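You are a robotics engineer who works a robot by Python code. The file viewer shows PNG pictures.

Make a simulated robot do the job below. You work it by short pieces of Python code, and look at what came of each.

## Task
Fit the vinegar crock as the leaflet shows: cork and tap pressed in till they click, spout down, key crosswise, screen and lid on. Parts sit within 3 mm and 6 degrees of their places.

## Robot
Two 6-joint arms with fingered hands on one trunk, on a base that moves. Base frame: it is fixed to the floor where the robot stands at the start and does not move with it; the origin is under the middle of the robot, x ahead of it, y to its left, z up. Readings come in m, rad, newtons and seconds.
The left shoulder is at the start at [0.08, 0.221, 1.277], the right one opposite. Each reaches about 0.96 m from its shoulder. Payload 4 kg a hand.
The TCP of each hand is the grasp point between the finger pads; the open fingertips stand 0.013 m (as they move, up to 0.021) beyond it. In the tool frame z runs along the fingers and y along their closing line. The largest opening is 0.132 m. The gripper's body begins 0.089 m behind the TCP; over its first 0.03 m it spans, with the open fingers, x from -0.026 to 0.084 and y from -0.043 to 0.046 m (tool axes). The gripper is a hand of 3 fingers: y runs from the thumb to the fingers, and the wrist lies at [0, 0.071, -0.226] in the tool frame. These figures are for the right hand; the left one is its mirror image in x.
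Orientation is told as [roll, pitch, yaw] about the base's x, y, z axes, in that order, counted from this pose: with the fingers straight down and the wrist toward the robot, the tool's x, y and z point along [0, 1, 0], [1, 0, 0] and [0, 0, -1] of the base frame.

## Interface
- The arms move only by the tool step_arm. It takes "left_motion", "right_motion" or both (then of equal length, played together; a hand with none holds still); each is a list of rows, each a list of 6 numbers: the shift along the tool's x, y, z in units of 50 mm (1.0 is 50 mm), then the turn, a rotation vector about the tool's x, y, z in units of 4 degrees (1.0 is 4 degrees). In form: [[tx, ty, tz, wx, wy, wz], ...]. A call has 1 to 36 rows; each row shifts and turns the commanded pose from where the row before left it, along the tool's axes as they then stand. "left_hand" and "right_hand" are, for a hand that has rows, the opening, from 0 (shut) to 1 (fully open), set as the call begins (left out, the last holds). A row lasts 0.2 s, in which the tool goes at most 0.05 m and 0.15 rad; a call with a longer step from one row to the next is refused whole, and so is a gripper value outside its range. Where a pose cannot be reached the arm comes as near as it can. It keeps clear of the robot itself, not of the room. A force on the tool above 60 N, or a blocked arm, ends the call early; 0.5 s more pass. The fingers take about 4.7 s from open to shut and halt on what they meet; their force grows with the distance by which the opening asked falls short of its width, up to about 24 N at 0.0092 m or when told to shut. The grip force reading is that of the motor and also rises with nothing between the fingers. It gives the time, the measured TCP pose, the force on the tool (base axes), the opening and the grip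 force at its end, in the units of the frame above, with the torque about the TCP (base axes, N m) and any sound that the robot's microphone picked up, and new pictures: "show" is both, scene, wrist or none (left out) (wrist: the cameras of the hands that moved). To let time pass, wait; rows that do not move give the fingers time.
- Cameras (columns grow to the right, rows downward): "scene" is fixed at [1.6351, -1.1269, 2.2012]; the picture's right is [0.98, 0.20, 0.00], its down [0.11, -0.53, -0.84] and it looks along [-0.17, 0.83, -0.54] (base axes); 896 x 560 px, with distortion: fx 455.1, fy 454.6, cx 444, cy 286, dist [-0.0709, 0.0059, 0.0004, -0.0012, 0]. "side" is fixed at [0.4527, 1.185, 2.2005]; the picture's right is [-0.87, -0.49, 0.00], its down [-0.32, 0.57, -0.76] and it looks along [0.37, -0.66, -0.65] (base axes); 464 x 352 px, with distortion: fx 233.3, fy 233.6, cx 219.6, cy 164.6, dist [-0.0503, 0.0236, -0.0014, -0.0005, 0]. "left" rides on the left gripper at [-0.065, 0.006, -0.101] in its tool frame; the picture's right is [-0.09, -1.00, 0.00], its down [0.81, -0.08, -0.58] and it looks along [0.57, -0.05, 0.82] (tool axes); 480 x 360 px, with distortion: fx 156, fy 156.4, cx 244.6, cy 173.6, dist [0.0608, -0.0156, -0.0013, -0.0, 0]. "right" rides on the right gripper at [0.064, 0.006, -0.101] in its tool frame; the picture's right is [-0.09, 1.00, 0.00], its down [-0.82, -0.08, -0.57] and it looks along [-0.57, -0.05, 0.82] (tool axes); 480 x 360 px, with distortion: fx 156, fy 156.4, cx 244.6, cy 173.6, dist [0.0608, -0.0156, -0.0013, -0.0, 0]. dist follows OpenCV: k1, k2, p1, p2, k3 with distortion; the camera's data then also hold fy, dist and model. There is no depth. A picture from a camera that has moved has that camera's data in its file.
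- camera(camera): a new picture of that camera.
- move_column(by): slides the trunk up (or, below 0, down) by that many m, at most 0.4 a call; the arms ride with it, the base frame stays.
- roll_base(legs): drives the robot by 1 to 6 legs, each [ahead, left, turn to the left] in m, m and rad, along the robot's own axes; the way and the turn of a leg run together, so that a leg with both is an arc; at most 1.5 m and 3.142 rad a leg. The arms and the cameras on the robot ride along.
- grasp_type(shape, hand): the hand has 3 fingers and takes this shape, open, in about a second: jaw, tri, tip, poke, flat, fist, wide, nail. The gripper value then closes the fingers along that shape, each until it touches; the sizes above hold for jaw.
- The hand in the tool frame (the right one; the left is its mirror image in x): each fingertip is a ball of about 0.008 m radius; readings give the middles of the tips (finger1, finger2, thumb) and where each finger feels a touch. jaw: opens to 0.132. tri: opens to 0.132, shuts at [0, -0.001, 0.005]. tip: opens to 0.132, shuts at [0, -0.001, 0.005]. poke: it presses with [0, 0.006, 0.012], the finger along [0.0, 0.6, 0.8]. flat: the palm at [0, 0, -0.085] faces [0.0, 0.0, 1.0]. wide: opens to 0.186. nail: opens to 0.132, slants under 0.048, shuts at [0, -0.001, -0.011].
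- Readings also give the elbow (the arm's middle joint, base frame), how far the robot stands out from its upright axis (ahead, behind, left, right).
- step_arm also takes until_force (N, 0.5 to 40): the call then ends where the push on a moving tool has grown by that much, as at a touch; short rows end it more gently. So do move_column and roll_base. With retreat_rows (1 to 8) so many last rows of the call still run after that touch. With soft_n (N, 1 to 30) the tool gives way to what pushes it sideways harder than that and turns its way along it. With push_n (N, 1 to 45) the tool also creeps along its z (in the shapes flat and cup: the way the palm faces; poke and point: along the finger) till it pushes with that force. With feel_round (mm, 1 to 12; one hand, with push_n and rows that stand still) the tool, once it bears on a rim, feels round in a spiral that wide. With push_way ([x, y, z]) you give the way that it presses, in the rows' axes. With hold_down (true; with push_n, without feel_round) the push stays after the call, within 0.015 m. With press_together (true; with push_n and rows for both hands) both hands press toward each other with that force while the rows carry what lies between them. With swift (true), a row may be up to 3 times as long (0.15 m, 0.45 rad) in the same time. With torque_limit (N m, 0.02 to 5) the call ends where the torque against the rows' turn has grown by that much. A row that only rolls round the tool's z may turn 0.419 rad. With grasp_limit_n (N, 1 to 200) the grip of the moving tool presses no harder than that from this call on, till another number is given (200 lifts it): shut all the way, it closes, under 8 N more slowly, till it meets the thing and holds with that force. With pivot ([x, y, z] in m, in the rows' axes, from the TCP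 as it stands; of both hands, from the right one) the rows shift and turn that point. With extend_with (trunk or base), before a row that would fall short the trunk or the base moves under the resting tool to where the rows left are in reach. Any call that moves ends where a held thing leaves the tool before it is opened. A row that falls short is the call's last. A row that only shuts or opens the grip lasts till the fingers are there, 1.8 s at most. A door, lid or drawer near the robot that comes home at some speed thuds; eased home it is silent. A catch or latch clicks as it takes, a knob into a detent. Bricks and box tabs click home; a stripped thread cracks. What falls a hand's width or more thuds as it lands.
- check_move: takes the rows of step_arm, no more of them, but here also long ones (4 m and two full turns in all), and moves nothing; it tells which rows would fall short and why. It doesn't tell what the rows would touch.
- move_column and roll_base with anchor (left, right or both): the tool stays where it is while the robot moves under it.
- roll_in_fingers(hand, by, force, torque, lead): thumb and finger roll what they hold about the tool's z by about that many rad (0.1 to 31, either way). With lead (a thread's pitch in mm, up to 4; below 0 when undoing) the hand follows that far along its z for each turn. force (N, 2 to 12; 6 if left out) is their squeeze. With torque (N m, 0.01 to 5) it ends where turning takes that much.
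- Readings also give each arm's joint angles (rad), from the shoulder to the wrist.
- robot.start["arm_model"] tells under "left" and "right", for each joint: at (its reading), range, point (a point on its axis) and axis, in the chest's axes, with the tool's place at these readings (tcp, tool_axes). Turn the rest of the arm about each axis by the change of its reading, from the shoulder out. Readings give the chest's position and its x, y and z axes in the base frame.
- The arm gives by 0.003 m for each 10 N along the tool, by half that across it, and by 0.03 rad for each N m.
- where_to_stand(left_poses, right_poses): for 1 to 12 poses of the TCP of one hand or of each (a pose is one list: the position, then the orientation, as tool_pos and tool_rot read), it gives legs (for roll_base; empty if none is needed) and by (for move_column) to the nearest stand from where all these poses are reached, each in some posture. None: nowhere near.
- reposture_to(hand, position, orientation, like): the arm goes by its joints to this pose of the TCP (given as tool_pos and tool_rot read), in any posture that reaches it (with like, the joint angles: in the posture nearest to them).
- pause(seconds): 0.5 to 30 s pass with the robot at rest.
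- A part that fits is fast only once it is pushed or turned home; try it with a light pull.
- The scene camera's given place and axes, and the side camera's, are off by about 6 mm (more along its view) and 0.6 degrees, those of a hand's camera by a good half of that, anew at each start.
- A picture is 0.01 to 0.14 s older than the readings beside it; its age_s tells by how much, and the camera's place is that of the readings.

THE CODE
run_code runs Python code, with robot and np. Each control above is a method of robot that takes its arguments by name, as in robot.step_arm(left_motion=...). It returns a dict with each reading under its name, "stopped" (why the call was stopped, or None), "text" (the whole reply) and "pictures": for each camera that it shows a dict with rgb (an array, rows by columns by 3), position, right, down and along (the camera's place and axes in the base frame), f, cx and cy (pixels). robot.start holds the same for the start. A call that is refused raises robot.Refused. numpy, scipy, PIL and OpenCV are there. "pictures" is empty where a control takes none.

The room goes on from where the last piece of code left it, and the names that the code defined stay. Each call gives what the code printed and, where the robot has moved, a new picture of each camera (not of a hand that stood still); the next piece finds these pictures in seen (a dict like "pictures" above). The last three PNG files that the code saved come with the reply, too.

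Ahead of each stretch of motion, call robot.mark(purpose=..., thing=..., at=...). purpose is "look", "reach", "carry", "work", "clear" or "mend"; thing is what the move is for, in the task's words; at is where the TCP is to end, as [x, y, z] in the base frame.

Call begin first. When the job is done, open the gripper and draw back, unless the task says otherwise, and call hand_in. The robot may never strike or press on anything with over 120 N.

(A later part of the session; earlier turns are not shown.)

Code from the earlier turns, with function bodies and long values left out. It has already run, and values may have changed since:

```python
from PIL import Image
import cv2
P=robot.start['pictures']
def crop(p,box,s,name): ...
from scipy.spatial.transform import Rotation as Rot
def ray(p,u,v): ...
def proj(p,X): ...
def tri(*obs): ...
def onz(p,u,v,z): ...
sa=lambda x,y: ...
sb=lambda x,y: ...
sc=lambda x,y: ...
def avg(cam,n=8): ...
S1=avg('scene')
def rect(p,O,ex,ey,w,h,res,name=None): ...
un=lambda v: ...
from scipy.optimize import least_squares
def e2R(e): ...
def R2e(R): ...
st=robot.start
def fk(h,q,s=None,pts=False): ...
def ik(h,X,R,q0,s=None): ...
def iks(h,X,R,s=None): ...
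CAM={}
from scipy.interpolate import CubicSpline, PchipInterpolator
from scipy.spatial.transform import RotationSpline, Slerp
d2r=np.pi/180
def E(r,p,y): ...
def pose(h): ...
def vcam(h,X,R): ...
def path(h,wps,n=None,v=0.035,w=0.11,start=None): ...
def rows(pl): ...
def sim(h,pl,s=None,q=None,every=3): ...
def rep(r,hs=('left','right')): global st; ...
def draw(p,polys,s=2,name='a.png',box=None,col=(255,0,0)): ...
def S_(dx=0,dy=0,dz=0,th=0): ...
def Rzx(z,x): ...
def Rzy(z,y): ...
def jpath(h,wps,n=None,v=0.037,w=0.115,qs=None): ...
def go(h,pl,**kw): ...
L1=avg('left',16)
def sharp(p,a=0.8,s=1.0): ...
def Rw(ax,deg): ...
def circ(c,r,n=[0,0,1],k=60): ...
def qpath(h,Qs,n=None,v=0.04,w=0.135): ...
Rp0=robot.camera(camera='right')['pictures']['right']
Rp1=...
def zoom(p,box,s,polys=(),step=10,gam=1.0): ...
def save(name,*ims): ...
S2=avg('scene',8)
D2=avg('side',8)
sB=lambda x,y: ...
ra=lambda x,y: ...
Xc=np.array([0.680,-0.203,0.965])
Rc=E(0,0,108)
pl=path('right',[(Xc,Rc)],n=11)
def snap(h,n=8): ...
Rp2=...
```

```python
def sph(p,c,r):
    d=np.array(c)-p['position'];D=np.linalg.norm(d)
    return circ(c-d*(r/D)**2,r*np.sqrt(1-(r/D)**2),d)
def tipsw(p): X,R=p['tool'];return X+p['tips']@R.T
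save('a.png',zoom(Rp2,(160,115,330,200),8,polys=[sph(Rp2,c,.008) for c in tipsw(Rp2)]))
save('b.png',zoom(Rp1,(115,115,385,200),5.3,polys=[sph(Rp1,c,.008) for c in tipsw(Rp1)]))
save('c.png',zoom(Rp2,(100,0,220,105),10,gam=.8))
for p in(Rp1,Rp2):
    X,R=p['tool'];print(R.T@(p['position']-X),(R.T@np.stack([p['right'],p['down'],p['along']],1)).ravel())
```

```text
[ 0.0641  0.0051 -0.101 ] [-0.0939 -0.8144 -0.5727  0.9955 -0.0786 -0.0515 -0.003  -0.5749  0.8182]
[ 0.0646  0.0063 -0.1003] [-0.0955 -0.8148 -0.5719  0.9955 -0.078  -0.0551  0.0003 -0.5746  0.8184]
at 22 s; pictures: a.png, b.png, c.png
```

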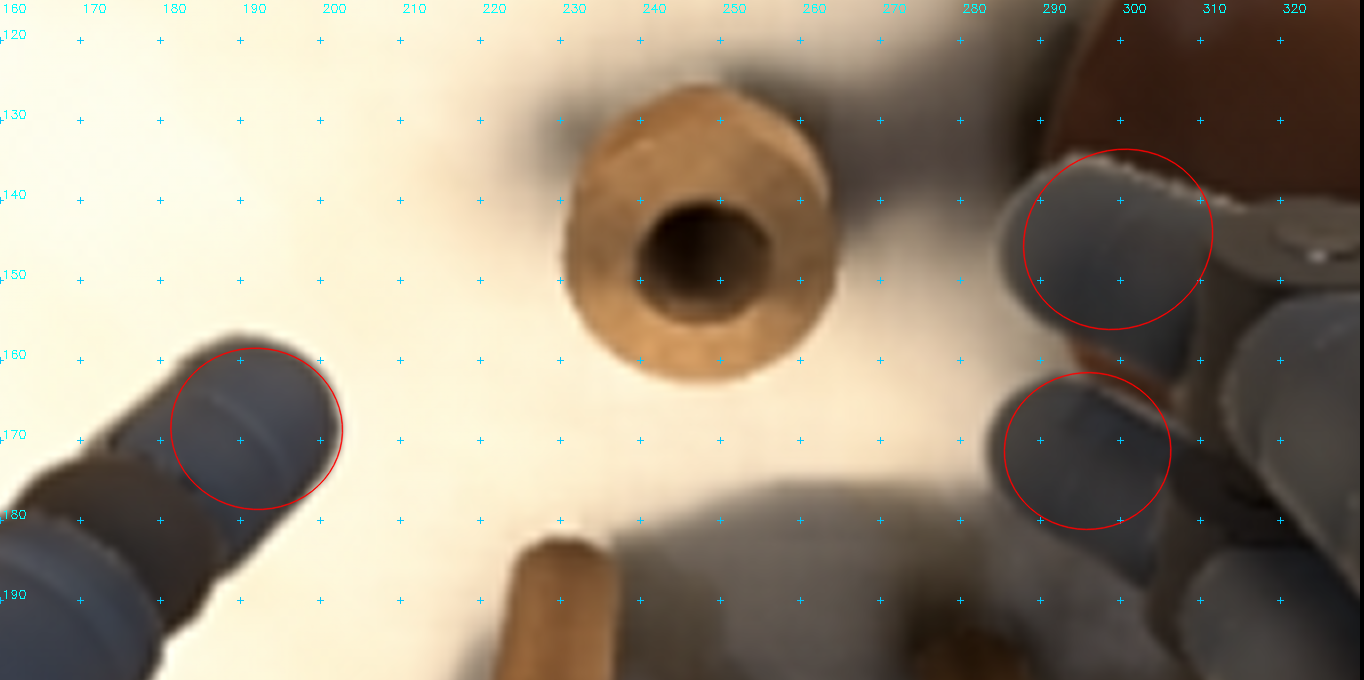

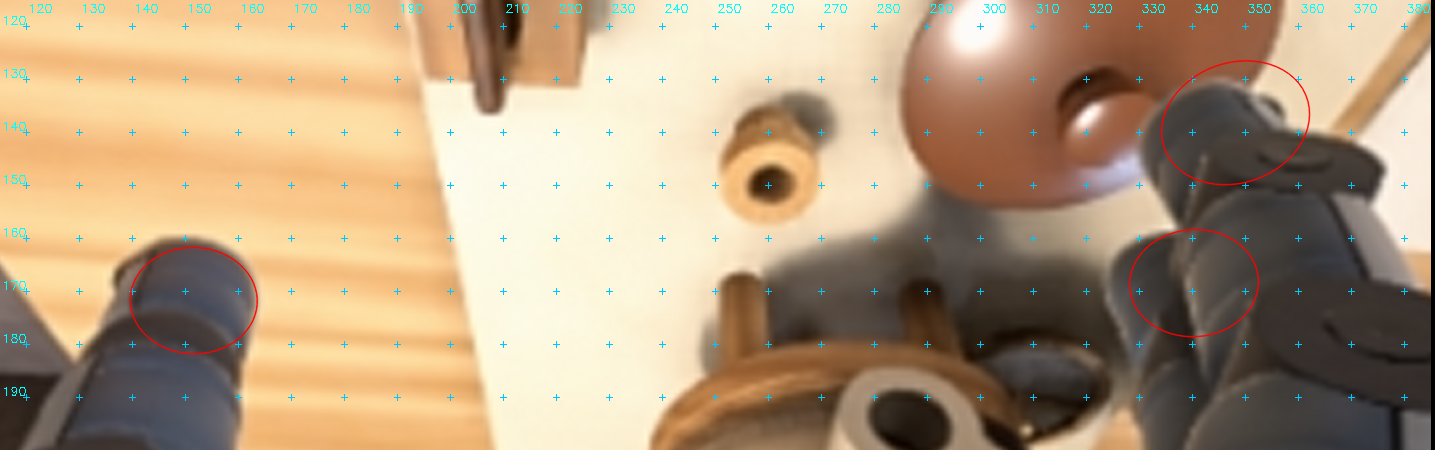

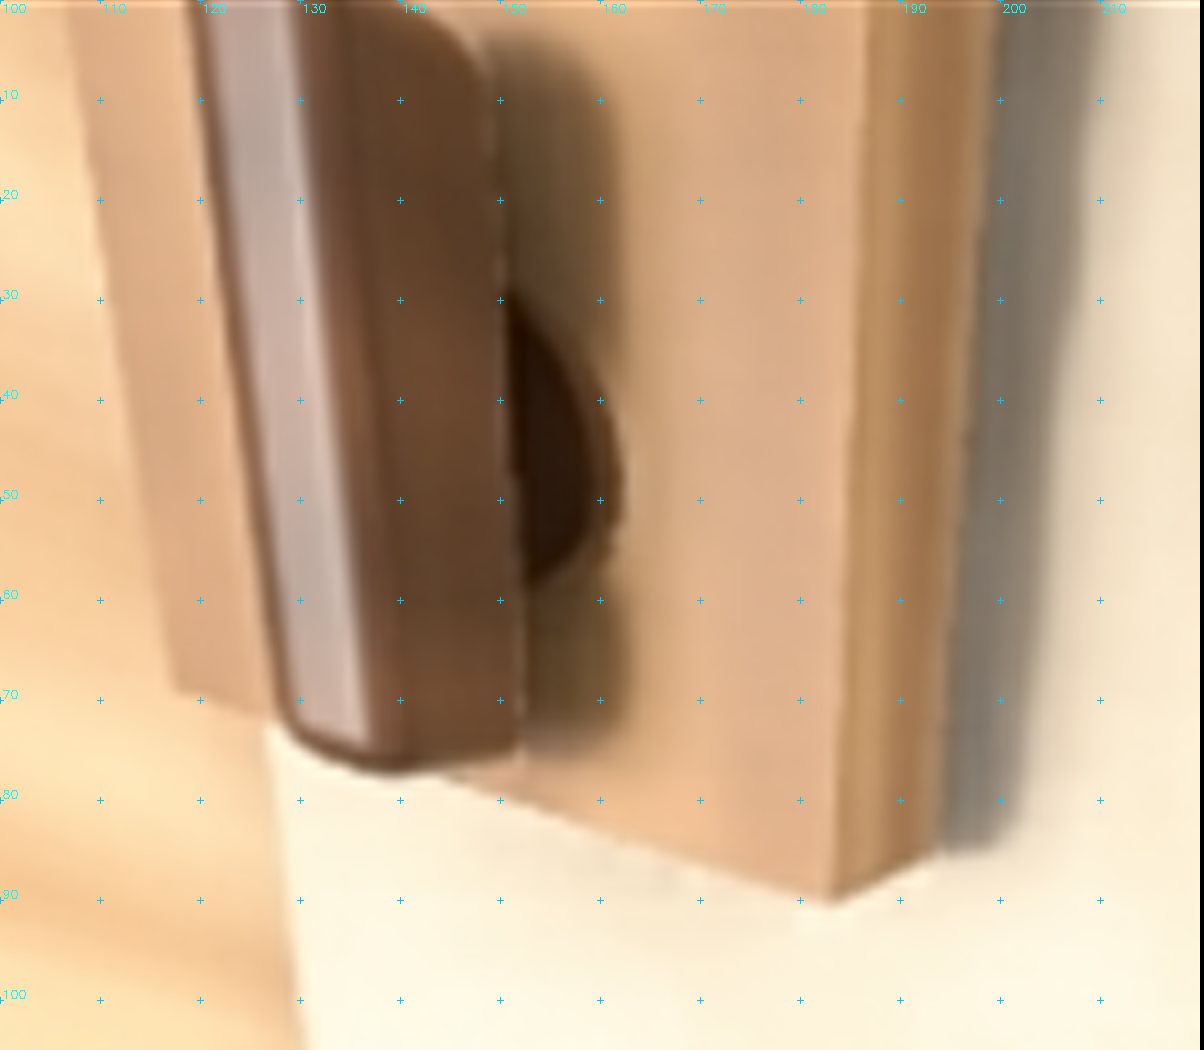

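```python
from scipy.ndimage import map_coordinates, gaussian_filter1d
print([robot.camera(camera='right')['pictures']['right']['position'] for i in range(3)],seen['right']['position'])
def edges(p,uv,k=2.5,thr=6,closed=False):
    uv=np.array(uv);t=np.gradient(uv,axis=0);nn=np.stack([t[:,1],-t[:,0]],1);nn/=np.linalg.norm(nn,axis=1)[:,None]
    s=np.arange(-k-1.5,k+1.51,0.1);out=[];im=p['rgb'].astype(float)
    pts=uv[:,None,:]+s[None,:,None]*nn[:,None,:]
    val=np.stack([map_coordinates(im[...,c],[pts[...,1],pts[...,0]],order=3,mode='nearest') for c in range(3)],-1)
    g=np.linalg.norm(gaussian_filter1d(val,5,axis=1,order=1),axis=-1)*10
    m=np.abs(s)<=k
    for i in range(len(uv)):
        gg=g[i][m];j=gg.argmax()
        if 0<j<len(gg)-1 and gg[j]>thr: out.append(uv[i]+s[m][j]*nn[i])
    return np.array(out)
def ell(pts,n=40):
    (cx,cy),(a,b),an=cv2.fitEllipse(np.array(pts,np.float32));t=np.linspace(0,2*np.pi,n,endpoint=False);an*=d2r
    return np.stack([cx+a/2*np.cos(t)*np.cos(an)-b/2*np.sin(t)*np.sin(an),cy+a/2*np.cos(t)*np.sin(an)+b/2*np.sin(t)*np.cos(an)],1)
def eell(p,pts,k=1.5,n=40,keep=None):
    e=edges(p,ell(pts,n),k)
    return e if keep is None else e[[bool(keep(*w)) for w in e]]
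def ec(c,a,b): t=np.linspace(0,6,8);return np.stack([c[0]+a*np.cos(t),c[1]+b*np.sin(t)],1)
z1=lambda L:[(240+x/12,125+y/12) for x,y in L]
z2=lambda L:[(140+x/4.5,60+y/4.5) for x,y in L]
ED={}
ED['ch1']=eell(Rp1,ec((260.4,149.7),4.5,3.7),n=20)
ED['co1']=eell(Rp1,ec((260.3,149.6),9.5,8),keep=lambda u,v:v>147)
ED['ch2']=eell(Rp2,ec((248,147.8),8.5,7.7),n=30)
ED['co2']=eell(Rp2,ec((247.7,147.3),17.3,15.6),keep=lambda u,v:v>143)
ED['bi1']=eell(Rp1,z1([(465,820),(490,772),(545,760),(620,790),(655,850),(630,900),(580,913),(505,885)]))
ED['bo1']=eell(Rp1,z1([(398,810),(440,735),(530,708),(650,750),(725,860),(690,945),(600,972),(470,925)]))
ED['bi2']=eell(Rp2,z2([(619,800),(630,765),(660,752),(725,778),(775,860),(765,905),(735,915),(660,872)]))
ED['bo2']=eell(Rp2,z2([(566,780),(590,725),(640,711),(730,742),(805,820),(760,986),(680,960),(600,875)]),keep=lambda u,v:u<318-(v-245)*.25)
save('a.png',zoom(Rp1,(240,125,320,225),8,[ED[k] for k in('ch1','co1','bi1','bo1')]),zoom(Rp2,(220,120,330,300),5.5,[ED[k] for k in('ch2','co2','bi2','bo2')]))
```

```text
[array([ 0.6148, -0.216 ,  1.0657]), array([ 0.6148, -0.216 ,  1.0657]), array([ 0.6148, -0.216 ,  1.0657])] [ 0.6148 -0.216   1.0657]
at 22 s; pictures: a.png
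```

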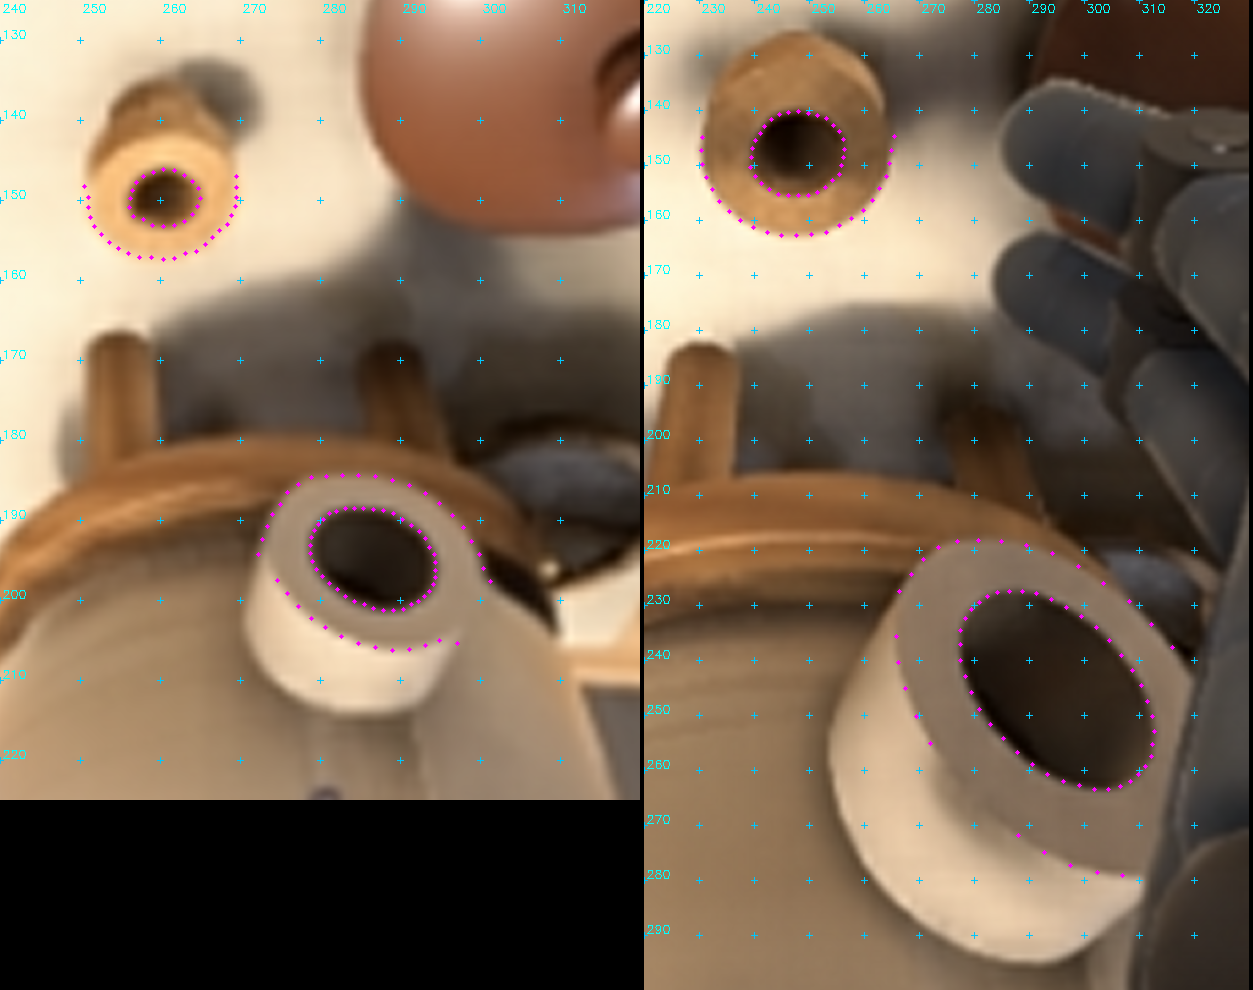

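```python
def nrm(p,uv):
    K=np.array([[p['f'],0,p['cx']],[0,p.get('fy',p['f']),p['cy']],[0,0,1.]])
    xy=cv2.undistortPointsIter(np.array(uv,float).reshape(-1,1,2),K,np.array(p['dist'],float),None,None,(3,100,1e-10))[:,0]
    return np.c_[xy,np.ones(len(xy))]
rv2R=lambda v:cv2.Rodrigues(np.array(v,float))[0]
PAR={};PRI={};OBS={};PICS={}
def par(n,v,s=None,mu=None):
    PAR[n]=np.atleast_1d(np.array(v,float))
    if s is not None: PRI[n]=(PAR[n].copy() if mu is None else np.array(mu,float),np.ones(len(PAR[n]))*s)
for h in('left','right'): par('cam_'+h,np.zeros(6),[.0025]*3+[.0045]*3)
for h in('scene','side'): par('cam_'+h,np.zeros(6),[.005,.005,.01]+[.008]*3)
def addpic(n,p,cam):
    PICS[n]=(p,cam)
    if cam in('left','right'): par('j_'+n,np.zeros(6),[.0004]*3+[.0015]*3)
def cpose(V,n):
    if ('_c',n) in V: return V[('_c',n)]
    p,cam=PICS[n];A=np.stack([p['right'],p['down'],p['along']],1);d=V['cam_'+cam]+V.get('j_'+n,0)
    out=(p['position']+A@d[:3],A@rv2R(d[3:]))
    if V is not PAR: V[('_c',n)]=out
    return out
def cor(n):
    p=dict(PICS[n][0]);p['position'],A=cpose(PAR,n);p['right'],p['down'],p['along']=A.T;return p
def corp(p,cam):
    PICS['_t']=(p,cam);return cor('_t')
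def o_pt(name,n,uv,fX,s=0.5):
    p=PICS[n][0];x=nrm(p,[uv])[0]
    if isinstance(fX,str): key=fX;fX=lambda V:V[key]
    def f(V):
        o,A=cpose(V,n);c=A.T@(fX(V)-o);return (c[:2]/c[2]-x[:2])*p['f']/s
    OBS[name+'@'+n]=f
def o_circ(name,n,uv,fC,s=0.3,neff=10):
    p=PICS[n][0];x=nrm(p,uv);w=min(1,np.sqrt(neff/len(x)))
    def f(V):
        o,A=cpose(V,n);c,nn,r=fC(V);c=A.T@(c-o);nn=A.T@nn
        M=(c@nn)*np.eye(3)-np.outer(c,nn);C=M.T@M-r*r*np.outer(nn,nn);y=x@C
        return (y*x).sum(1)/(2*np.linalg.norm(y[:,:2],axis=1))*p['f']/s*w
    OBS[name+'@'+n]=f
def o_sph(name,n,uv,fS,s=1.0,neff=2):
    p=PICS[n][0];x=nrm(p,uv);x/=np.linalg.norm(x,axis=1)[:,None];w=min(1,np.sqrt(neff/len(x)))
    def f(V):
        o,A=cpose(V,n);c,r=fS(V);c=A.T@(c-o);D=np.linalg.norm(c)
        return (np.arccos(x@c/D)-np.arcsin(r/D))*p['f']/s*w
    OBS[name+'@'+n]=f
def o_line(name,n,uv,fL,s=0.3,neff=4):
    p=PICS[n][0];x=nrm(p,uv);w=min(1,np.sqrt(neff/len(x)))
    def f(V):
        o,A=cpose(V,n);c,d,r=fL(V);c=A.T@(c-o);d=A.T@d
        m=np.cross(x,d);m/=np.linalg.norm(m,axis=1)[:,None];dist=m@c
        return ((np.abs(dist)-r) if r>0 else dist)/np.linalg.norm(c)*p['f']/s*w
    OBS[name+'@'+n]=f
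SD={}
def solve(free=None,obs=None,show=True):
    ks=list(free or PAR);ix=np.cumsum([0]+[len(PAR[k]) for k in ks]);ob=[k for k in OBS if obs is None or any(t in k for t in obs)]
    def unp(x): return {**PAR,**{k:x[ix[i]:ix[i+1]] for i,k in enumerate(ks)}}
    def F(x):
        V=unp(x);return np.concatenate([OBS[k](V) for k in ob]+[(V[k]-PRI[k][0])/PRI[k][1] for k in ks if k in PRI])
    r=least_squares(F,np.concatenate([PAR[k] for k in ks]),loss='soft_l1',f_scale=1.5,x_scale='jac',max_nfev=25)
    sd=np.sqrt(np.diag(np.linalg.pinv(r.jac.T@r.jac)))
    for i,k in enumerate(ks):
        PAR[k]=r.x[ix[i]:ix[i+1]].copy();SD[k]=sd[ix[i]:ix[i+1]]
        if (show is True and not k.startswith('j_')) or (show not in(True,False) and k in show): print(k,PAR[k],'+-',SD[k])
    print('cost',round(r.cost,1),{k:round(float(np.linalg.norm(OBS[k](PAR))),1) for k in ob if np.linalg.norm(OBS[k](PAR))>2})
Z=np.array([0,0,1.]);hd=lambda a:np.array([np.cos(a),np.sin(a),0])
for n,p,c in(('R0',Rp0,'right'),('R1',Rp1,'right'),('R2',Rp2,'right'),('S',S2,'scene'),('D',D2,'side'),('L1',L1,'left')): addpic(n,p,c)
par('cork',[.692,-.199,.908]);par('cork_r',[.009,.019]);par('crock',[.832,-.165]);par('bung',[-.08,.11,.997]);par('bung_r',[.0145,.026])
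par('line',[1.07,.088]);par('rim',[1.155,.06]);par('lid',[.667,-.085,.882,.06])
bungC=lambda V:np.r_[V['crock'],V['bung'][2]]-hd(V['bung'][0])*V['bung'][1]
for i in'12':
    o_circ('ch','R'+i,ED['ch'+i],lambda V:(V['cork'],Z,V['cork_r'][0]));o_circ('co','R'+i,ED['co'+i],lambda V:(V['cork'],Z,V['cork_r'][1]))
    o_circ('bi','R'+i,ED['bi'+i],lambda V:(bungC(V),hd(V['bung'][0]),V['bung_r'][0]));o_circ('bo','R'+i,ED['bo'+i],lambda V:(bungC(V),hd(V['bung'][0]),V['bung_r'][1]))
def ecurve(p,pts,k=1.5,n=25):
    pts=np.array(pts,float);t=np.r_[0,np.cumsum(np.linalg.norm(np.diff(pts,axis=0),axis=1))]
    return edges(p,CubicSpline(t,pts)(np.linspace(0,t[-1],n)),k)
zs=lambda L:[(228+x/12,358+y/12) for x,y in L];zd=lambda L:[(235+x/14,140+y/14) for x,y in L];zr=lambda L:[ra(x,y)[1:] for x,y in L]
ED['lineS']=ecurve(S2,zs([(215,555),(290,592),(400,603),(550,572),(680,500),(755,420)]))
ED['lineD']=ecurve(D2,zd([(235,335),(300,368),(390,380),(470,362)]),n=14)
ED['lineR1']=ecurve(Rp1,zr([(555,1035),(620,1008),(740,993),(820,998),(880,1012)]))
for n in('S','D','R1'): o_circ('line',n,ED['line'+n],lambda V:(np.r_[V['crock'],V['line'][0]],Z,V['line'][1]))
ED['rimS']=ecurve(S2,zs([(207,210),(250,130),(370,62),(490,40),(590,62),(638,125)]))
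ED['rimR0']=ecurve(Rp0,[(2,32.5),(40,37.5),(90,42),(135,43.5),(158,41.5)])
for n in('S','R0'): o_circ('rim',n,ED['rim'+n],lambda V:(np.r_[V['crock'],V['rim'][0]],Z,V['rim'][1]),s=.7)
ED['lidR1']=ecurve(Rp1,zr([(900,608),(830,619),(765,595),(742,525),(780,440),(870,385),(950,377),(1012,410),(1030,465)]))
ED['lidR2']=ecurve(Rp2,[(292,128),(302,105),(330,81),(368,68),(400,75),(414,100),(406,132),(385,157)],k=2.5)
ED['lidS']=ecurve(S2,zs([(165,463),(90,520),(52,605),(90,690),(190,720)]))
ED['lidD']=ecurve(D2,zd([(510,645),(580,645),(650,685),(681,745),(650,798),(580,815)]),n=16)
for n in('S','D','R1','R2'): o_circ('lid',n,ED['lid'+n],lambda V:(V['lid'][:3],Z,V['lid'][3]),s=.8)
par('bl1',[.649,-.269,.905]);par('bl2',[.646,-.319]);par('matz',[.872]);bl2=lambda V:np.r_[V['bl2'],V['bl1'][2]]
o_pt('bl1','R1',(224.2,131.3),'bl1');o_pt('bl1','R2',(183.2,90.6),'bl1');o_pt('bl1','S',(218,437),'bl1')
o_pt('bl2','R1',(195.5,130),bl2);o_pt('bl2','R2',(117.3,69),bl2);o_pt('bl2','S',(208.5,447.6),bl2)
b1b=lambda V:np.r_[V['bl1'][:2],V['matz']]
o_pt('b1b','R2',(193.7,85.6),b1b);o_pt('b1b','R1',(225.9,121.3),b1b,.8);o_pt('b1b','S',(220.5,442.8),b1b)
for k,X0,L in(('m1',(.937,-.354),[('S',sa(793,843)[1:]),('R1',ra(437,808)[1:])]),('m2',(.469,.033),[('S',sa(447,224)[1:]),('D',sb(655,637)[1:])]),('m3',(.965,0),[('S',sa(1088,376)[1:]),('D',sb(165,420)[1:])])):
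    par(k,X0)
    for n,uv in L:o_pt(k,n,uv,lambda V,k=k:np.r_[V[k],V['matz']],.7)
o_pt('cork','S',(238.6,423.6),'cork',.3);o_pt('cork','D',(276.9,179),'cork',.4)
par('hole',[.48,-.285]);hl=lambda V:np.r_[V['hole'],V['bl1'][2]];o_pt('hole','S',(173.2,430.3),hl,.3);o_pt('hole','D',(306.3,182),hl,.4)
z3=lambda L:[(160+x/8,115+y/8) for x,y in L]
ED['t2']=ecurve(Rp2,z3([(200,345),(245,334),(310,362),(338,430),(318,485)]),n=12)
ED['t0']=ecurve(Rp2,z3([(1050,168),(1015,205),(1001,250),(1020,300),(1050,325)]),n=12)
ED['t1']=ecurve(Rp2,z3([(1040,382),(1000,412),(986,455),(1000,495),(1030,520)]),n=12)
MT={'right':(np.array([.0644,.006,-.1009]),Rot.from_matrix([CAM['right'][1]]+[p['tool'][1].T@np.stack([p['right'],p['down'],p['along']],1) for p in(Rp1,Rp2)]).mean().as_matrix()),'left':(np.array([-.0650,.006,-.1007]),CAM['left'][1])}
def toolof(p,h):
    R=np.stack([p['right'],p['down'],p['along']],1)@MT[h][1].T;return p['position']-R@MT[h][0],R
par('tip_r',[.0083],.0005)
Xt,Rt=toolof(Rp2,'right')
for i,t in enumerate([[.012,.0411,.0056],[-.012,.0411,.0056],[0,-.0419,.0044]]): o_sph('tip%d'%i,'R2',ED['t%d'%i],lambda V,c=Xt+Rt@t:(c,V['tip_r'][0]),s=1.0,neff=3)
solve();print(bungC(PAR))
save('a.png',zoom(Rp1,(230,85,365,270),4,[ED[k] for k in('lineR1','lidR1')],step=20),zoom(S2,(228,358,320,448),6,[ED[k] for k in('lineS','rimS','lidS')],step=20),zoom(Rp2,(170,60,420,200),2.5,[ED[k] for k in('lidR2','t0','t1','t2')],step=50))
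```

```text
cam_left [0. 0. 0. 0. 0. 0.] +- [0.0025 0.0025 0.0025 0.0045 0.0045 0.0045]
cam_right [ 0.0012  0.0001 -0.0021  0.0021  0.0007 -0.0021] +- [0.0008 0.0008 0.0013 0.0031 0.0029 0.0025]
cam_scene [-0.0025  0.0015  0.0038  0.0069 -0.0019 -0.0059] +- [0.0047 0.0044 0.0082 0.0034 0.0032 0.0051]
cam_side [ 0.0005  0.0003 -0.0051 -0.0033  0.0058  0.0014] +- [0.0048 0.0047 0.0091 0.0029 0.0029 0.0049]
cork [ 0.6874 -0.196   0.9116] +- [0.0009 0.0005 0.0016]
cork_r [0.0092 0.0188] +- [0.0001 0.0002]
crock [ 0.8261 -0.1618] +- [0.0015 0.0009]
bung [-0.0667  0.1115  1.0004] +- [0.0063 0.0016 0.0013]
bung_r [0.0137 0.0231] +- [0.0001 0.0002]
line [1.0782 0.0835] +- [0.0014 0.001 ]
rim [1.155  0.0575] +- [0.0012 0.0017]
lid [ 0.6588 -0.0836  0.8858  0.065 ] +- [0.0011 0.0011 0.0018 0.0007]
bl1 [ 0.6469 -0.2644  0.9096] +- [0.0008 0.0007 0.0017]
bl2 [ 0.6437 -0.3159] +- [0.0009 0.0009]
matz [0.8737] +- [0.002]
m1 [ 0.9332 -0.3495] +- [0.0028 0.0023]
m2 [0.4583 0.0408] +- [0.0033 0.0036]
m3 [0.9546 0.008 ] +- [0.0033 0.0039]
hole [ 0.4707 -0.2785] +- [0.0019 0.0019]
tip_r [0.0084] +- [0.0003]
cost 44.6 {'ch@R1': 2.5, 'co@R1': 2.3, 'bo@R1': 3.7, 'ch@R2': 2.7, 'co@R2': 2.1, 'bo@R2': 2.0, 'rim@S': 2.2, 'rim@R0': 3.4, 'lid@R1': 2.3, 'lid@R2': 3.2}
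[ 0.7148 -0.1544  1.0004]
at 22 s; pictures: a.png
```

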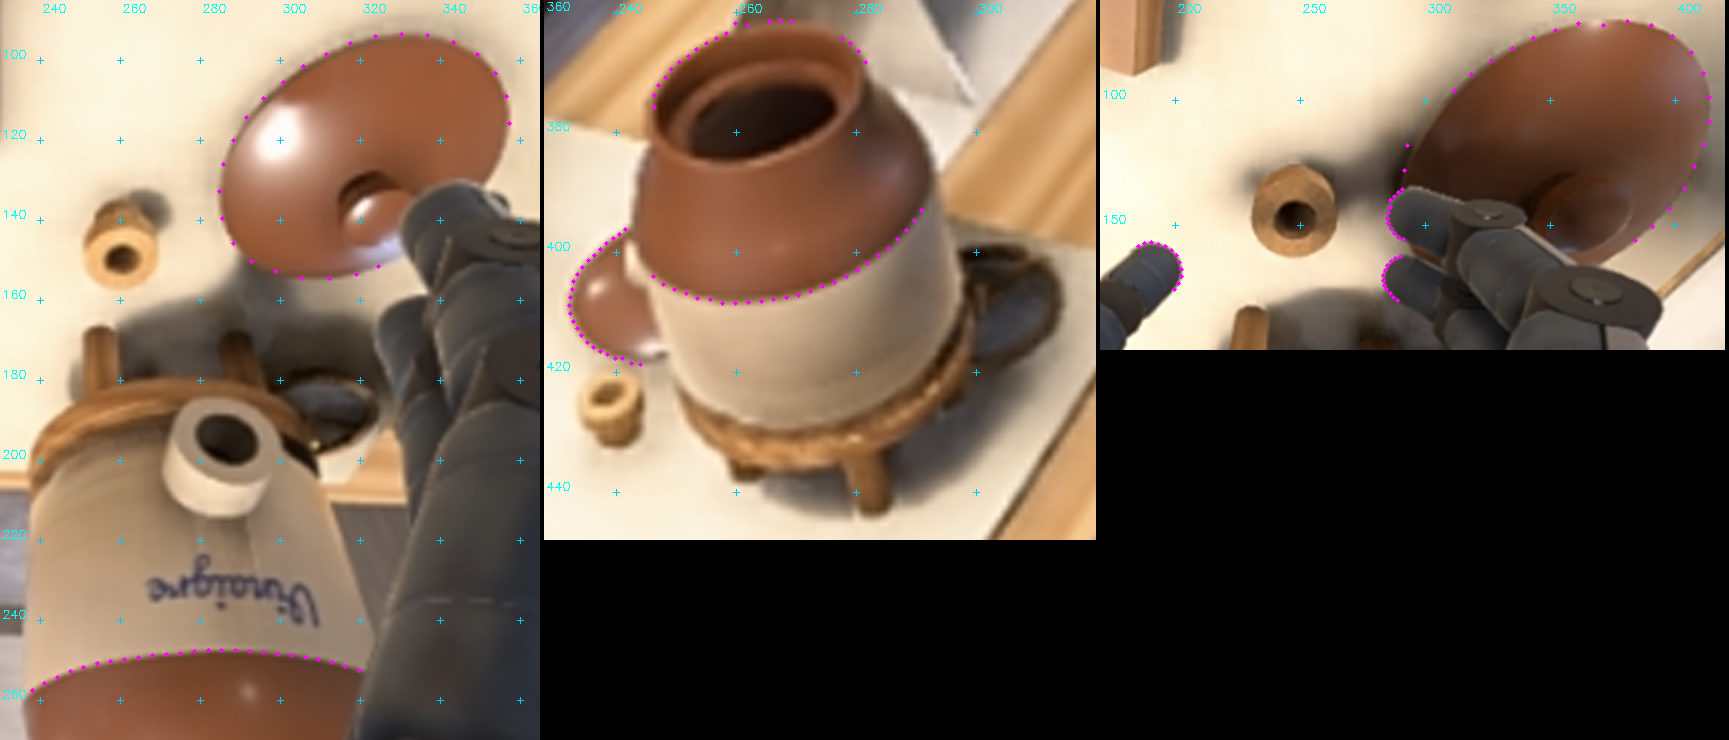

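```python
p=cor('R2');c=PAR['cork']
for hh in(.010,.012,.014,.016): print(hh,proj(p,circ(c-[0,0,hh],PAR['cork_r'][1]))[:,1].min())
print(edges(Rp2,np.array([[246,125.8],[247,125.6],[248,125.5],[249,125.6]])))
Rg=E(0,0,118);Xg=c-0.0009*Rg[:,1];Xg[2]=0.911
robot.mark(purpose='reach',thing='cork',at=Xg.tolist())
pl=path('right',[(Xg+[-0.002,-0.001,0.018],Rg),(Xg,Rg)],n=8,start=toolof(Rp2,'right'))
go('right',pl,right_hand=0.37,until_force=5)
Rp3=snap('right');print(toolof(Rp3,'right')[0],Xg,st['right_fingertips'])
p=corp(Rp3,'right')
save('a.png',zoom(p,(180,110,320,220),8,polys=[circ(c,.0188),circ(c,.0092),circ(c-[0,0,.012],.0188),circ(c-[0,0,.038],.0135)]))
```

```text
0.01 127.91285665562174
0.012 127.27883482813013
0.014 126.65660183034646
0.016 126.0458294735104
[[245.9412 125.5058]
 [246.9852 125.5011]
 [248.     125.5   ]
 [249.01   125.5005]]
t 24.8 stopped: None
right [ 0.6895 -0.197   0.9097] [  0.1  -0.2 118. ] F [0.6, -0.3, 0.1] T [0.0, 0.0, -0.01] w 0.0493 gf 0.1 q [-0.148, 0.597, 0.0, 0.909, -0.675, -1.304, -1.796]
  right joints allow a turn about the tool's z of : [0.698, -0.873]
[ 0.6911 -0.1968  0.9113] [ 0.6878 -0.1968  0.911 ] [[0.0118, 0.0314, 0.0049], [-0.0123, 0.0319, 0.0047], [-0.0011, -0.0331, 0.0039]]
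at 25 s; pictures: scene, right, side, a.png
```

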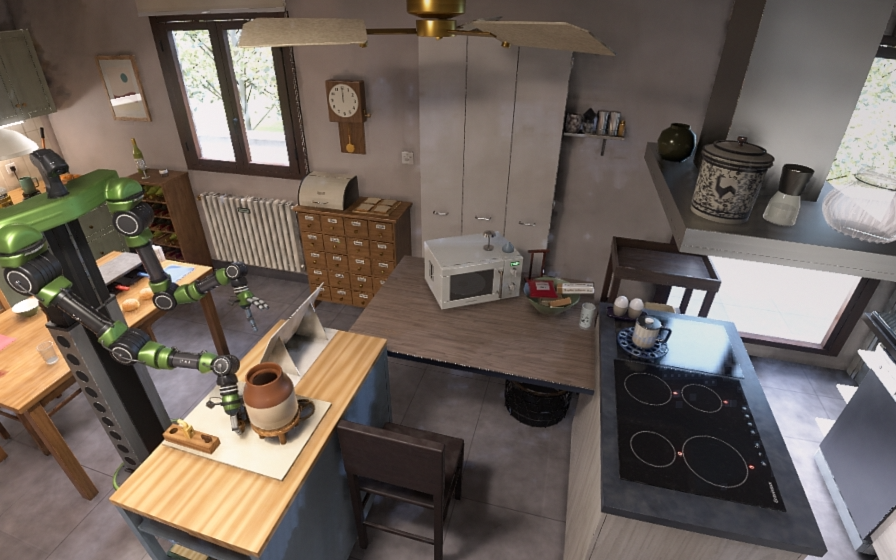

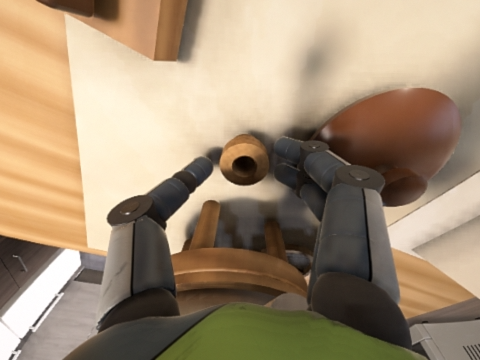

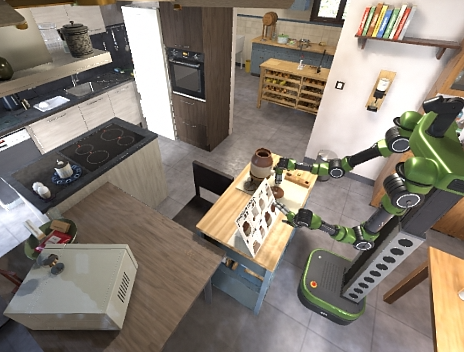

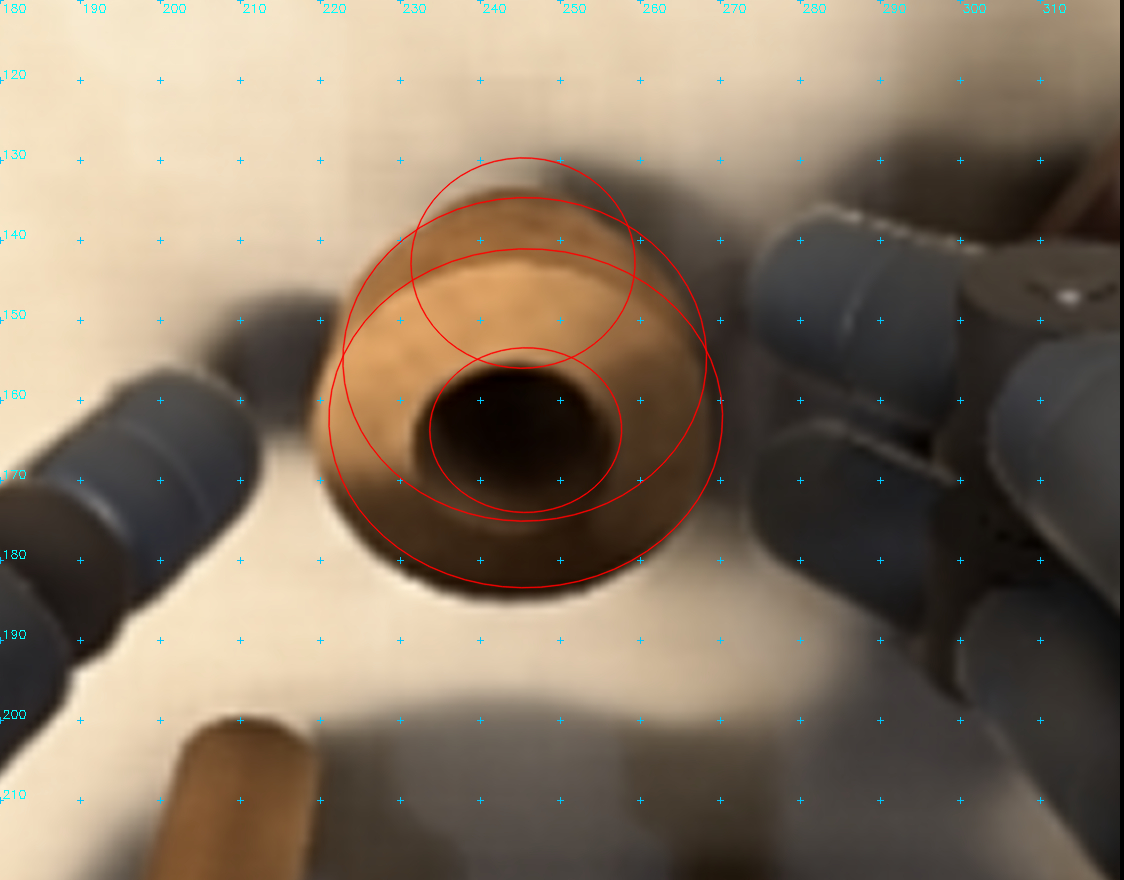

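```python
RAW={'right':[(P['right'],(np.array(robot.start['right_tool_pos']),e2R(robot.start['right_tool_rot'])))]+[(dict(p),p['tool']) for p in(Rp1,Rp2,Rp3)],'left':[(P['left'],(np.array(robot.start['left_tool_pos']),e2R(robot.start['left_tool_rot']))),(L1,pose('left'))]}
Aof=lambda p:np.stack([p['right'],p['down'],p['along']],1)
def mount(h):
    return np.mean([R.T@(p['position']-X) for p,(X,R) in RAW[h]],0),Rot.from_matrix([R.T@Aof(p) for p,(X,R) in RAW[h]]).mean().as_matrix()
print(mount('right'),mount('left'))
MT['right']=(np.array([.0643,.006,-.101]),mount('right')[1]);MT['left']=(np.array([-.065,.006,-.1008]),mount('left')[1])
def fuse(p):
    h=p['hand'];Xa,Ra=p['tool'];Xb,Rb=toolof(p,h)
    X=(Xa+Xb)/2;R=Rot.from_matrix([Ra,Rb]).mean().as_matrix();p['tool']=(X,R)
    p['position']=X+R@MT[h][0];p['right'],p['down'],p['along']=(R@MT[h][1]).T;return p
def snap(h,n=8):
    p=avg(h,n);p['tool']=pose(h);p['tips']=np.array(st[h+'_fingertips']);p['hand']=h;RAW[h].append((dict(p),p['tool']));return fuse(p)
for p in(Rp1,Rp2,Rp3): fuse(p)
def addpic(n,p,cam):
    PICS[n]=(p,cam)
    if cam in('left','right'): par('j_'+n,np.zeros(6),[.0006]*3+[.0016]*3)
for n,p in(('R0',Rp0),('R1',Rp1),('R2',Rp2),('R3',Rp3)): addpic(n,p,'right')
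def tpic(p):
    q=dict(p);h=p['hand'];q['position']=MT[h][0];q['right'],q['down'],q['along']=MT[h][1].T;return q
PICS['T2']=(tpic(Rp2),'right')
for i,t in enumerate([[.012,.0411,.0056],[-.012,.0411,.0056],[0,-.0419,.0044]]):
    del OBS['tip%d@R2'%i];o_sph('tip%d'%i,'T2',ED['t%d'%i],lambda V,c=np.array(t):(c,V['tip_r'][0]),s=1.0,neff=3)
ED['ch3']=eell(Rp3,ec((244.1,165.7),12.6,10.8),n=30)
ED['co3']=eell(Rp3,ec((244,164),25,21.5),keep=lambda u,v:u<260)
o_circ('ch','R3',ED['ch3'],lambda V:(V['cork'],Z,V['cork_r'][0]));o_circ('co','R3',ED['co3'],lambda V:(V['cork'],Z,V['cork_r'][1]))
ED['lidR3']=edges(Rp3,[w for w in proj(cor('R3'),circ(PAR['lid'][:3],PAR['lid'][3],k=80))],3);ED['lidR3']=np.array([w for w in ED['lidR3'] if w[1]<130 or w[0]>440])
o_circ('lid','R3',ED['lidR3'],lambda V:(V['lid'][:3],Z,V['lid'][3]),s=1.2)
solve(show=['cam_right','cork','cork_r','crock','bung','bung_r','matz','j_R2','j_R3']);print(bungC(PAR))
X,R=Rp3['tool'];print('cork in tool',R.T@(PAR['cork']-X))
save('a.png',zoom(cor('R3'),(30,0,230,80),6,[PAR['bl1'],b1b(PAR)]))
```

```text
(array([ 0.0643,  0.0061, -0.1013]), array([[-0.0931, -0.8148, -0.5723],
       [ 0.9957, -0.0767, -0.0528],
       [-0.0009, -0.5747,  0.8184]])) (array([-0.0652,  0.0063, -0.1005]), array([[-0.0932,  0.814 ,  0.5734],
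       [-0.9956, -0.0753, -0.0549],
       [-0.0015, -0.576 ,  0.8174]]))
cam_right [ 0.0012 -0.     -0.0013  0.0001 -0.0019 -0.0022] +- [0.0006 0.0006 0.0012 0.0029 0.0029 0.0025]
j_R2 [-0.0009  0.0004 -0.0003 -0.0002 -0.001   0.0001] +- [0.0005 0.0005 0.0005 0.0015 0.0016 0.0014]
cork [ 0.6881 -0.1969  0.9123] +- [0.001  0.0007 0.0015]
cork_r [0.0093 0.0187] +- [0.0001 0.0002]
crock [ 0.8265 -0.1622] +- [0.0016 0.0009]
bung [-0.0645  0.1109  1.0003] +- [0.0064 0.0016 0.0014]
bung_r [0.0137 0.0231] +- [0.0002 0.0002]
matz [0.8744] +- [0.0019]
j_R3 [ 0.0003 -0.0002  0.0003  0.0002  0.0001 -0.0006] +- [0.0005 0.0005 0.0005 0.0016 0.0015 0.0016]
cost 60.8 {'ch@R1': 3.2, 'co@R1': 2.3, 'bo@R1': 3.7, 'ch@R2': 2.7, 'co@R2': 2.1, 'bo@R2': 2.0, 'rim@S': 2.1, 'rim@R0': 3.3, 'lid@R1': 2.4, 'lid@R2': 3.1, 'ch@R3': 4.4, 'co@R3': 2.9, 'lid@R3': 2.7}
[ 0.7159 -0.155   1.0003]
cork in tool [ 0.0019  0.0011 -0.0018]
at 25 s; pictures: a.png
```

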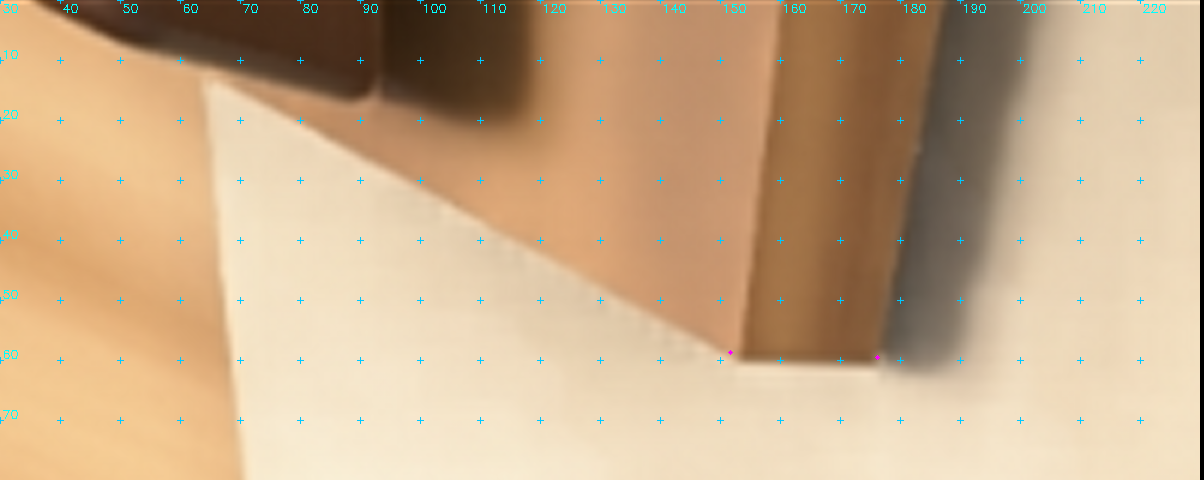

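```python
o_pt('bl1','R3',(153,60.3),'bl1');o_pt('b1b','R3',(176.5,61),b1b)
r=rep(robot.step_arm(right_motion=[[0.036,0,0,0,0,0]]+[[0]*6]*5,right_hand=0.0),('right',));print(r['text'])
Rp4=snap('right');p=corp(tpic(Rp4),'right')
c=np.array([0,0.001,-0.0018])
save('a.png',zoom(p,(180,110,320,220),8,polys=[circ(c,.0188),circ(c,.0092),circ(c+[0,0,.018],.0188)]))
```

```text
t 26.4 stopped: None
right [ 0.6885 -0.1953  0.9096] [  0.2  -0.2 118. ] F [1.3, 0.2, -0.5] T [0.01, -0.01, -0.02] w 0.031 gf 23.6 q [-0.148, 0.59, 0.0, 0.916, -0.674, -1.306, -1.796]
  left_mean force : [-0.15, -0.09, 0.28]
  right_mean force : [-0.16, 0.14, -0.03]
  right_touch : [[0.0088, 0.0201, 0.0052], [-0.0085, 0.0189, 0.0042], [0.0007, -0.0138, 0.0033]]
  right joints allow a turn about the tool's z of : [0.698, -0.873]
time_s: 26.4
left_tool_pos: [0.5535, 0.231, 1.0601]
left_tool_rot: [-0.455, -1.059, -0.033]
left_ft_force: [0.6, 0.5, -1.0]
left_mean force: [-0.15, -0.09, 0.28]
left_ft_torque: [-0.02, 0.04, 0.0]
left_gripper_width: 0.1317
left_finger_force: 0.0
left_shape: jaw
left_fingertips: [[-0.0118, 0.074, 0.0044], [0.0118, 0.0743, 0.0055], [0.0004, -0.0751, 0.0036]]
left_joint angles: [0.33, -0.033, 0.0, 2.044, 0.443, -1.822, -0.567]
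left_elbow: [0.1032, 0.2307, 1.1116]
right_tool_pos: [0.6885, -0.1953, 0.9096]
right_tool_rot: [0.003, -0.004, 2.06]
right_ft_force: [1.3, 0.2, -0.5]
right_mean force: [-0.16, 0.14, -0.03]
right_ft_torque: [0.01, -0.01, -0.02]
right_gripper_width: 0.031
right_finger_force: 23.6
right_shape: jaw
right_fingertips: [[0.0118, 0.0252, 0.0052], [-0.0123, 0.023, 0.0039], [-0.0002, -0.0202, 0.0031]]
right_touch: [[0.0088, 0.0201, 0.0052], [-0.0085, 0.0189, 0.0042], [0.0007, -0.0138, 0.0033]]
right_joint angles: [-0.148, 0.59, 0.0, 0.916, -0.674, -1.306, -1.796]
right_elbow: [0.3168, -0.181, 1.1963]
right joints allow a turn about the tool's z of: [0.698, -0.873]
trunk travel left (down, up): [-0.74, 0.1]
robot x, y, heading: [-0.0003, 0.0029, 0.0]
stands out: [0.728, 0.29, 0.392, 0.302]
chest position: [0.0031, 0.0001, 1.4864]
chest axes: [[1.0, 0.0, -0.0026], [0.0, 1.0, -0.0003], [0.0026, 0.0003, 1.0]]
at 26 s; pictures: scene, right, side, a.png
```

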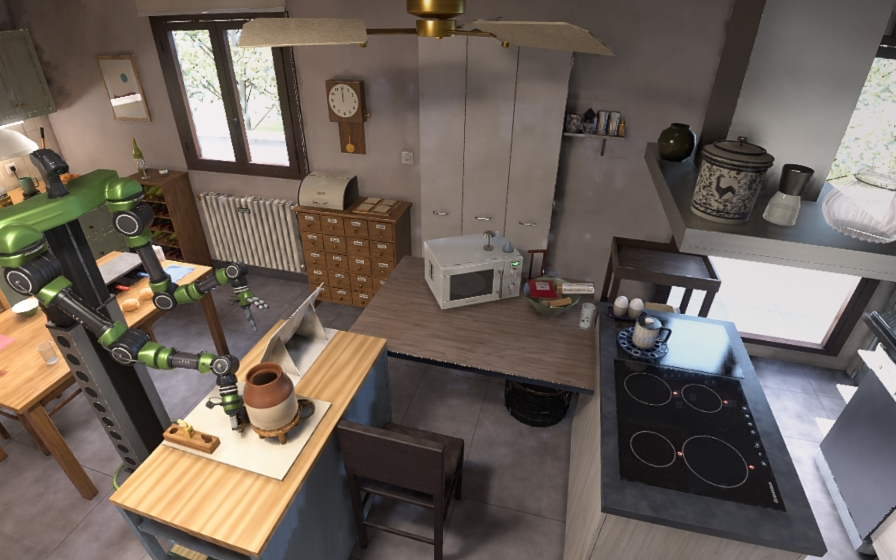

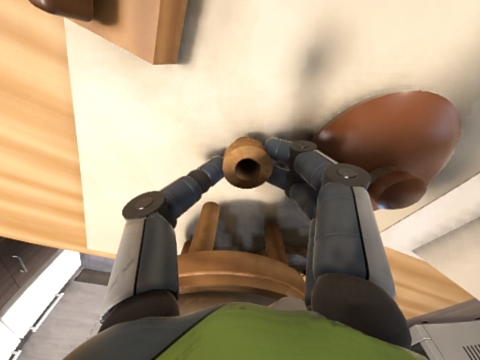

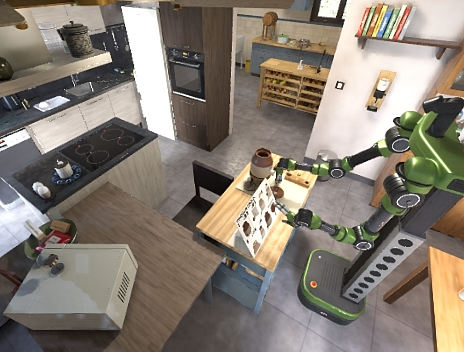

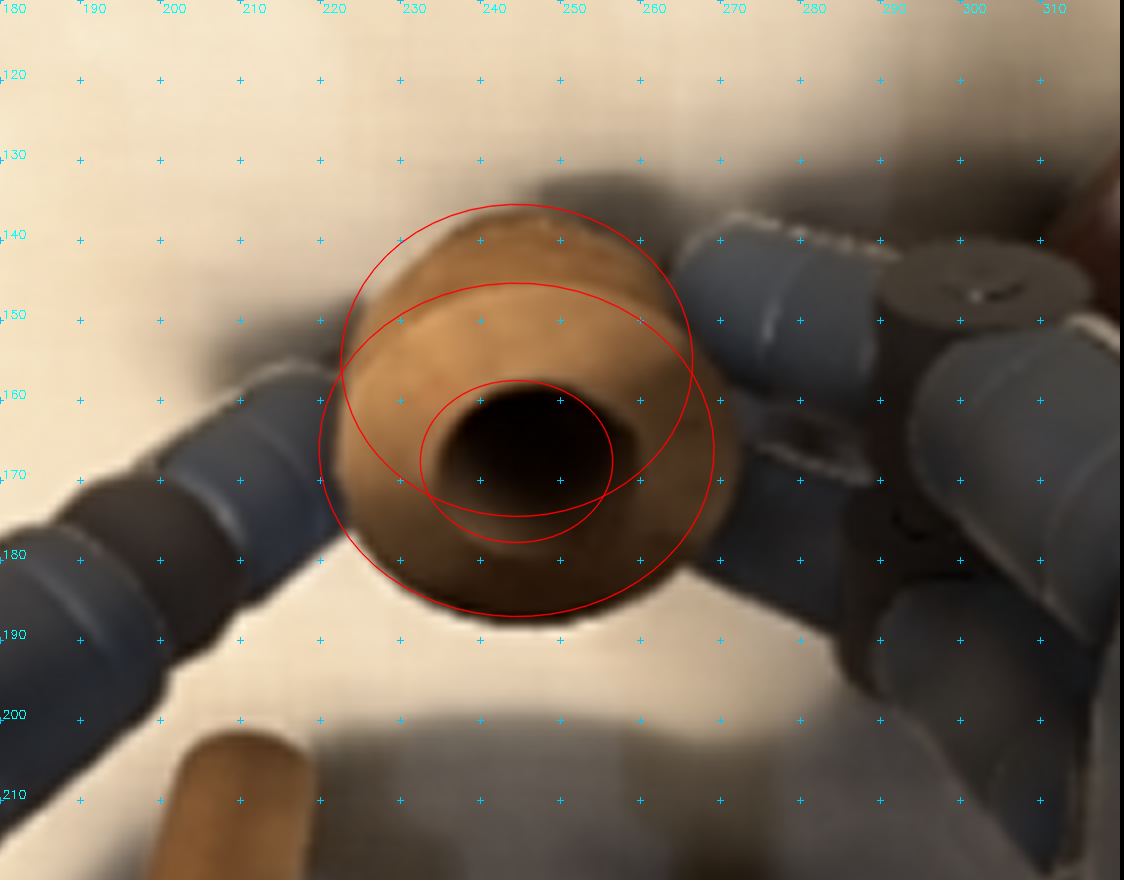

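```python
B=bungC(PAR);ax=hd(PAR['bung'][0]);RI=Rzy(ax,Z)
Xp=B-ax*0.05-Z*0.003
X0,R0_=Rp4['tool'];sl=Slerp([0,1],Rot.from_matrix([R0_,RI]))
pl=path('right',[(X0+[-0.012,-0.002,0.022],sl(0.02).as_matrix()),(np.array([0.648,-0.178,0.975]),sl(0.4).as_matrix()),(Xp-ax*0.012,sl(0.9).as_matrix()),(Xp,RI)],start=Rp4['tool'])
sim('right',pl)
robot.mark(purpose='carry',thing='cork',at=(B-ax*0.015).tolist())
if go('right',pl):
    Rp5=snap('right');p=corp(Rp5,'right');X,R=Rp5['tool'];c=X+R@[0,0.003,-0.002]
    save('a.png',zoom(p,(180,80,320,200),8,polys=[circ(c,.0188,R[:,2]),circ(c+.038*R[:,2],.012,R[:,2]),circ(B,.0137,ax),circ(B,.0231,ax)]))
    S3=avg('scene',6);save('b.png',zoom(S3,(195,370,265,430),14))
```

```text
0 [ 0.689 -0.195  0.91 ] q [-0.15  0.61  0.88 -0.68 -1.3  -1.78] e 0.000 elb [ 0.32 -0.18  1.2 ] wr [ 0.66 -0.13  1.14]
3 [ 0.672 -0.197  0.939] q [-0.13  0.51  1.15 -0.61 -1.42 -1.81] e 0.000 elb [ 0.29 -0.19  1.18] wr [ 0.63 -0.15  1.17]
6 [ 0.657 -0.192  0.959] q [-0.09  0.39  1.39 -0.48 -1.49 -1.64] e 0.000 elb [ 0.26 -0.21  1.15] wr [ 0.6  -0.18  1.19]
9 [ 0.649 -0.183  0.97 ] q [-0.05  0.27  1.56 -0.34 -1.49 -1.39] e 0.000 elb [ 0.22 -0.22  1.14] wr [ 0.56 -0.2   1.19]
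12 [ 0.648 -0.175  0.978] q [-0.02  0.17  1.66 -0.22 -1.41 -1.11] e 0.000 elb [ 0.18 -0.22  1.12] wr [ 0.52 -0.21  1.17]
15 [ 0.649 -0.166  0.987] q [-0.03  0.08  1.72 -0.14 -1.29 -0.82] e 0.000 elb [ 0.15 -0.22  1.12] wr [ 0.49 -0.21  1.16]
18 [ 0.65  -0.157  0.993] q [-0.07  0.    1.73 -0.12 -1.13 -0.49] e 0.000 elb [ 0.12 -0.22  1.11] wr [ 0.46 -0.19  1.13]
21 [ 0.653 -0.152  0.997] q [-0.14 -0.04  1.7  -0.16 -0.94 -0.1 ] e 0.000 elb [ 0.1  -0.22  1.11] wr [ 0.44 -0.17  1.1 ]
24 [ 0.662 -0.151  0.997] q [-0.21 -0.03  1.61 -0.29 -0.77  0.33] e 0.000 elb [ 0.1  -0.22  1.11] wr [ 0.44 -0.14  1.07]
26 [ 0.666 -0.152  0.997] q [-0.23 -0.02  1.58 -0.34 -0.73  0.45] e 0.000 elb [ 0.11 -0.22  1.11] wr [ 0.44 -0.14  1.07]
t 32.2 stopped: None
right [ 0.6632 -0.1539  0.9975] [ 106.3  -89.6 -109.9] F [-0.6, -1.0, -0.1] T [-0.02, -0.02, 0.01] w 0.0311 gf 23.9 q [-0.222, -0.038, 0.0, 1.597, -0.323, -0.728, 0.435]
  right_touch : [[0.0088, 0.0198, 0.0045], [-0.0079, 0.0184, 0.0033], [0.0007, -0.0158, 0.0025]]
  right joints allow a turn about the tool's z of : [2.443, -2.967]
at 32 s; pictures: scene, right, side, a.png, b.png
```

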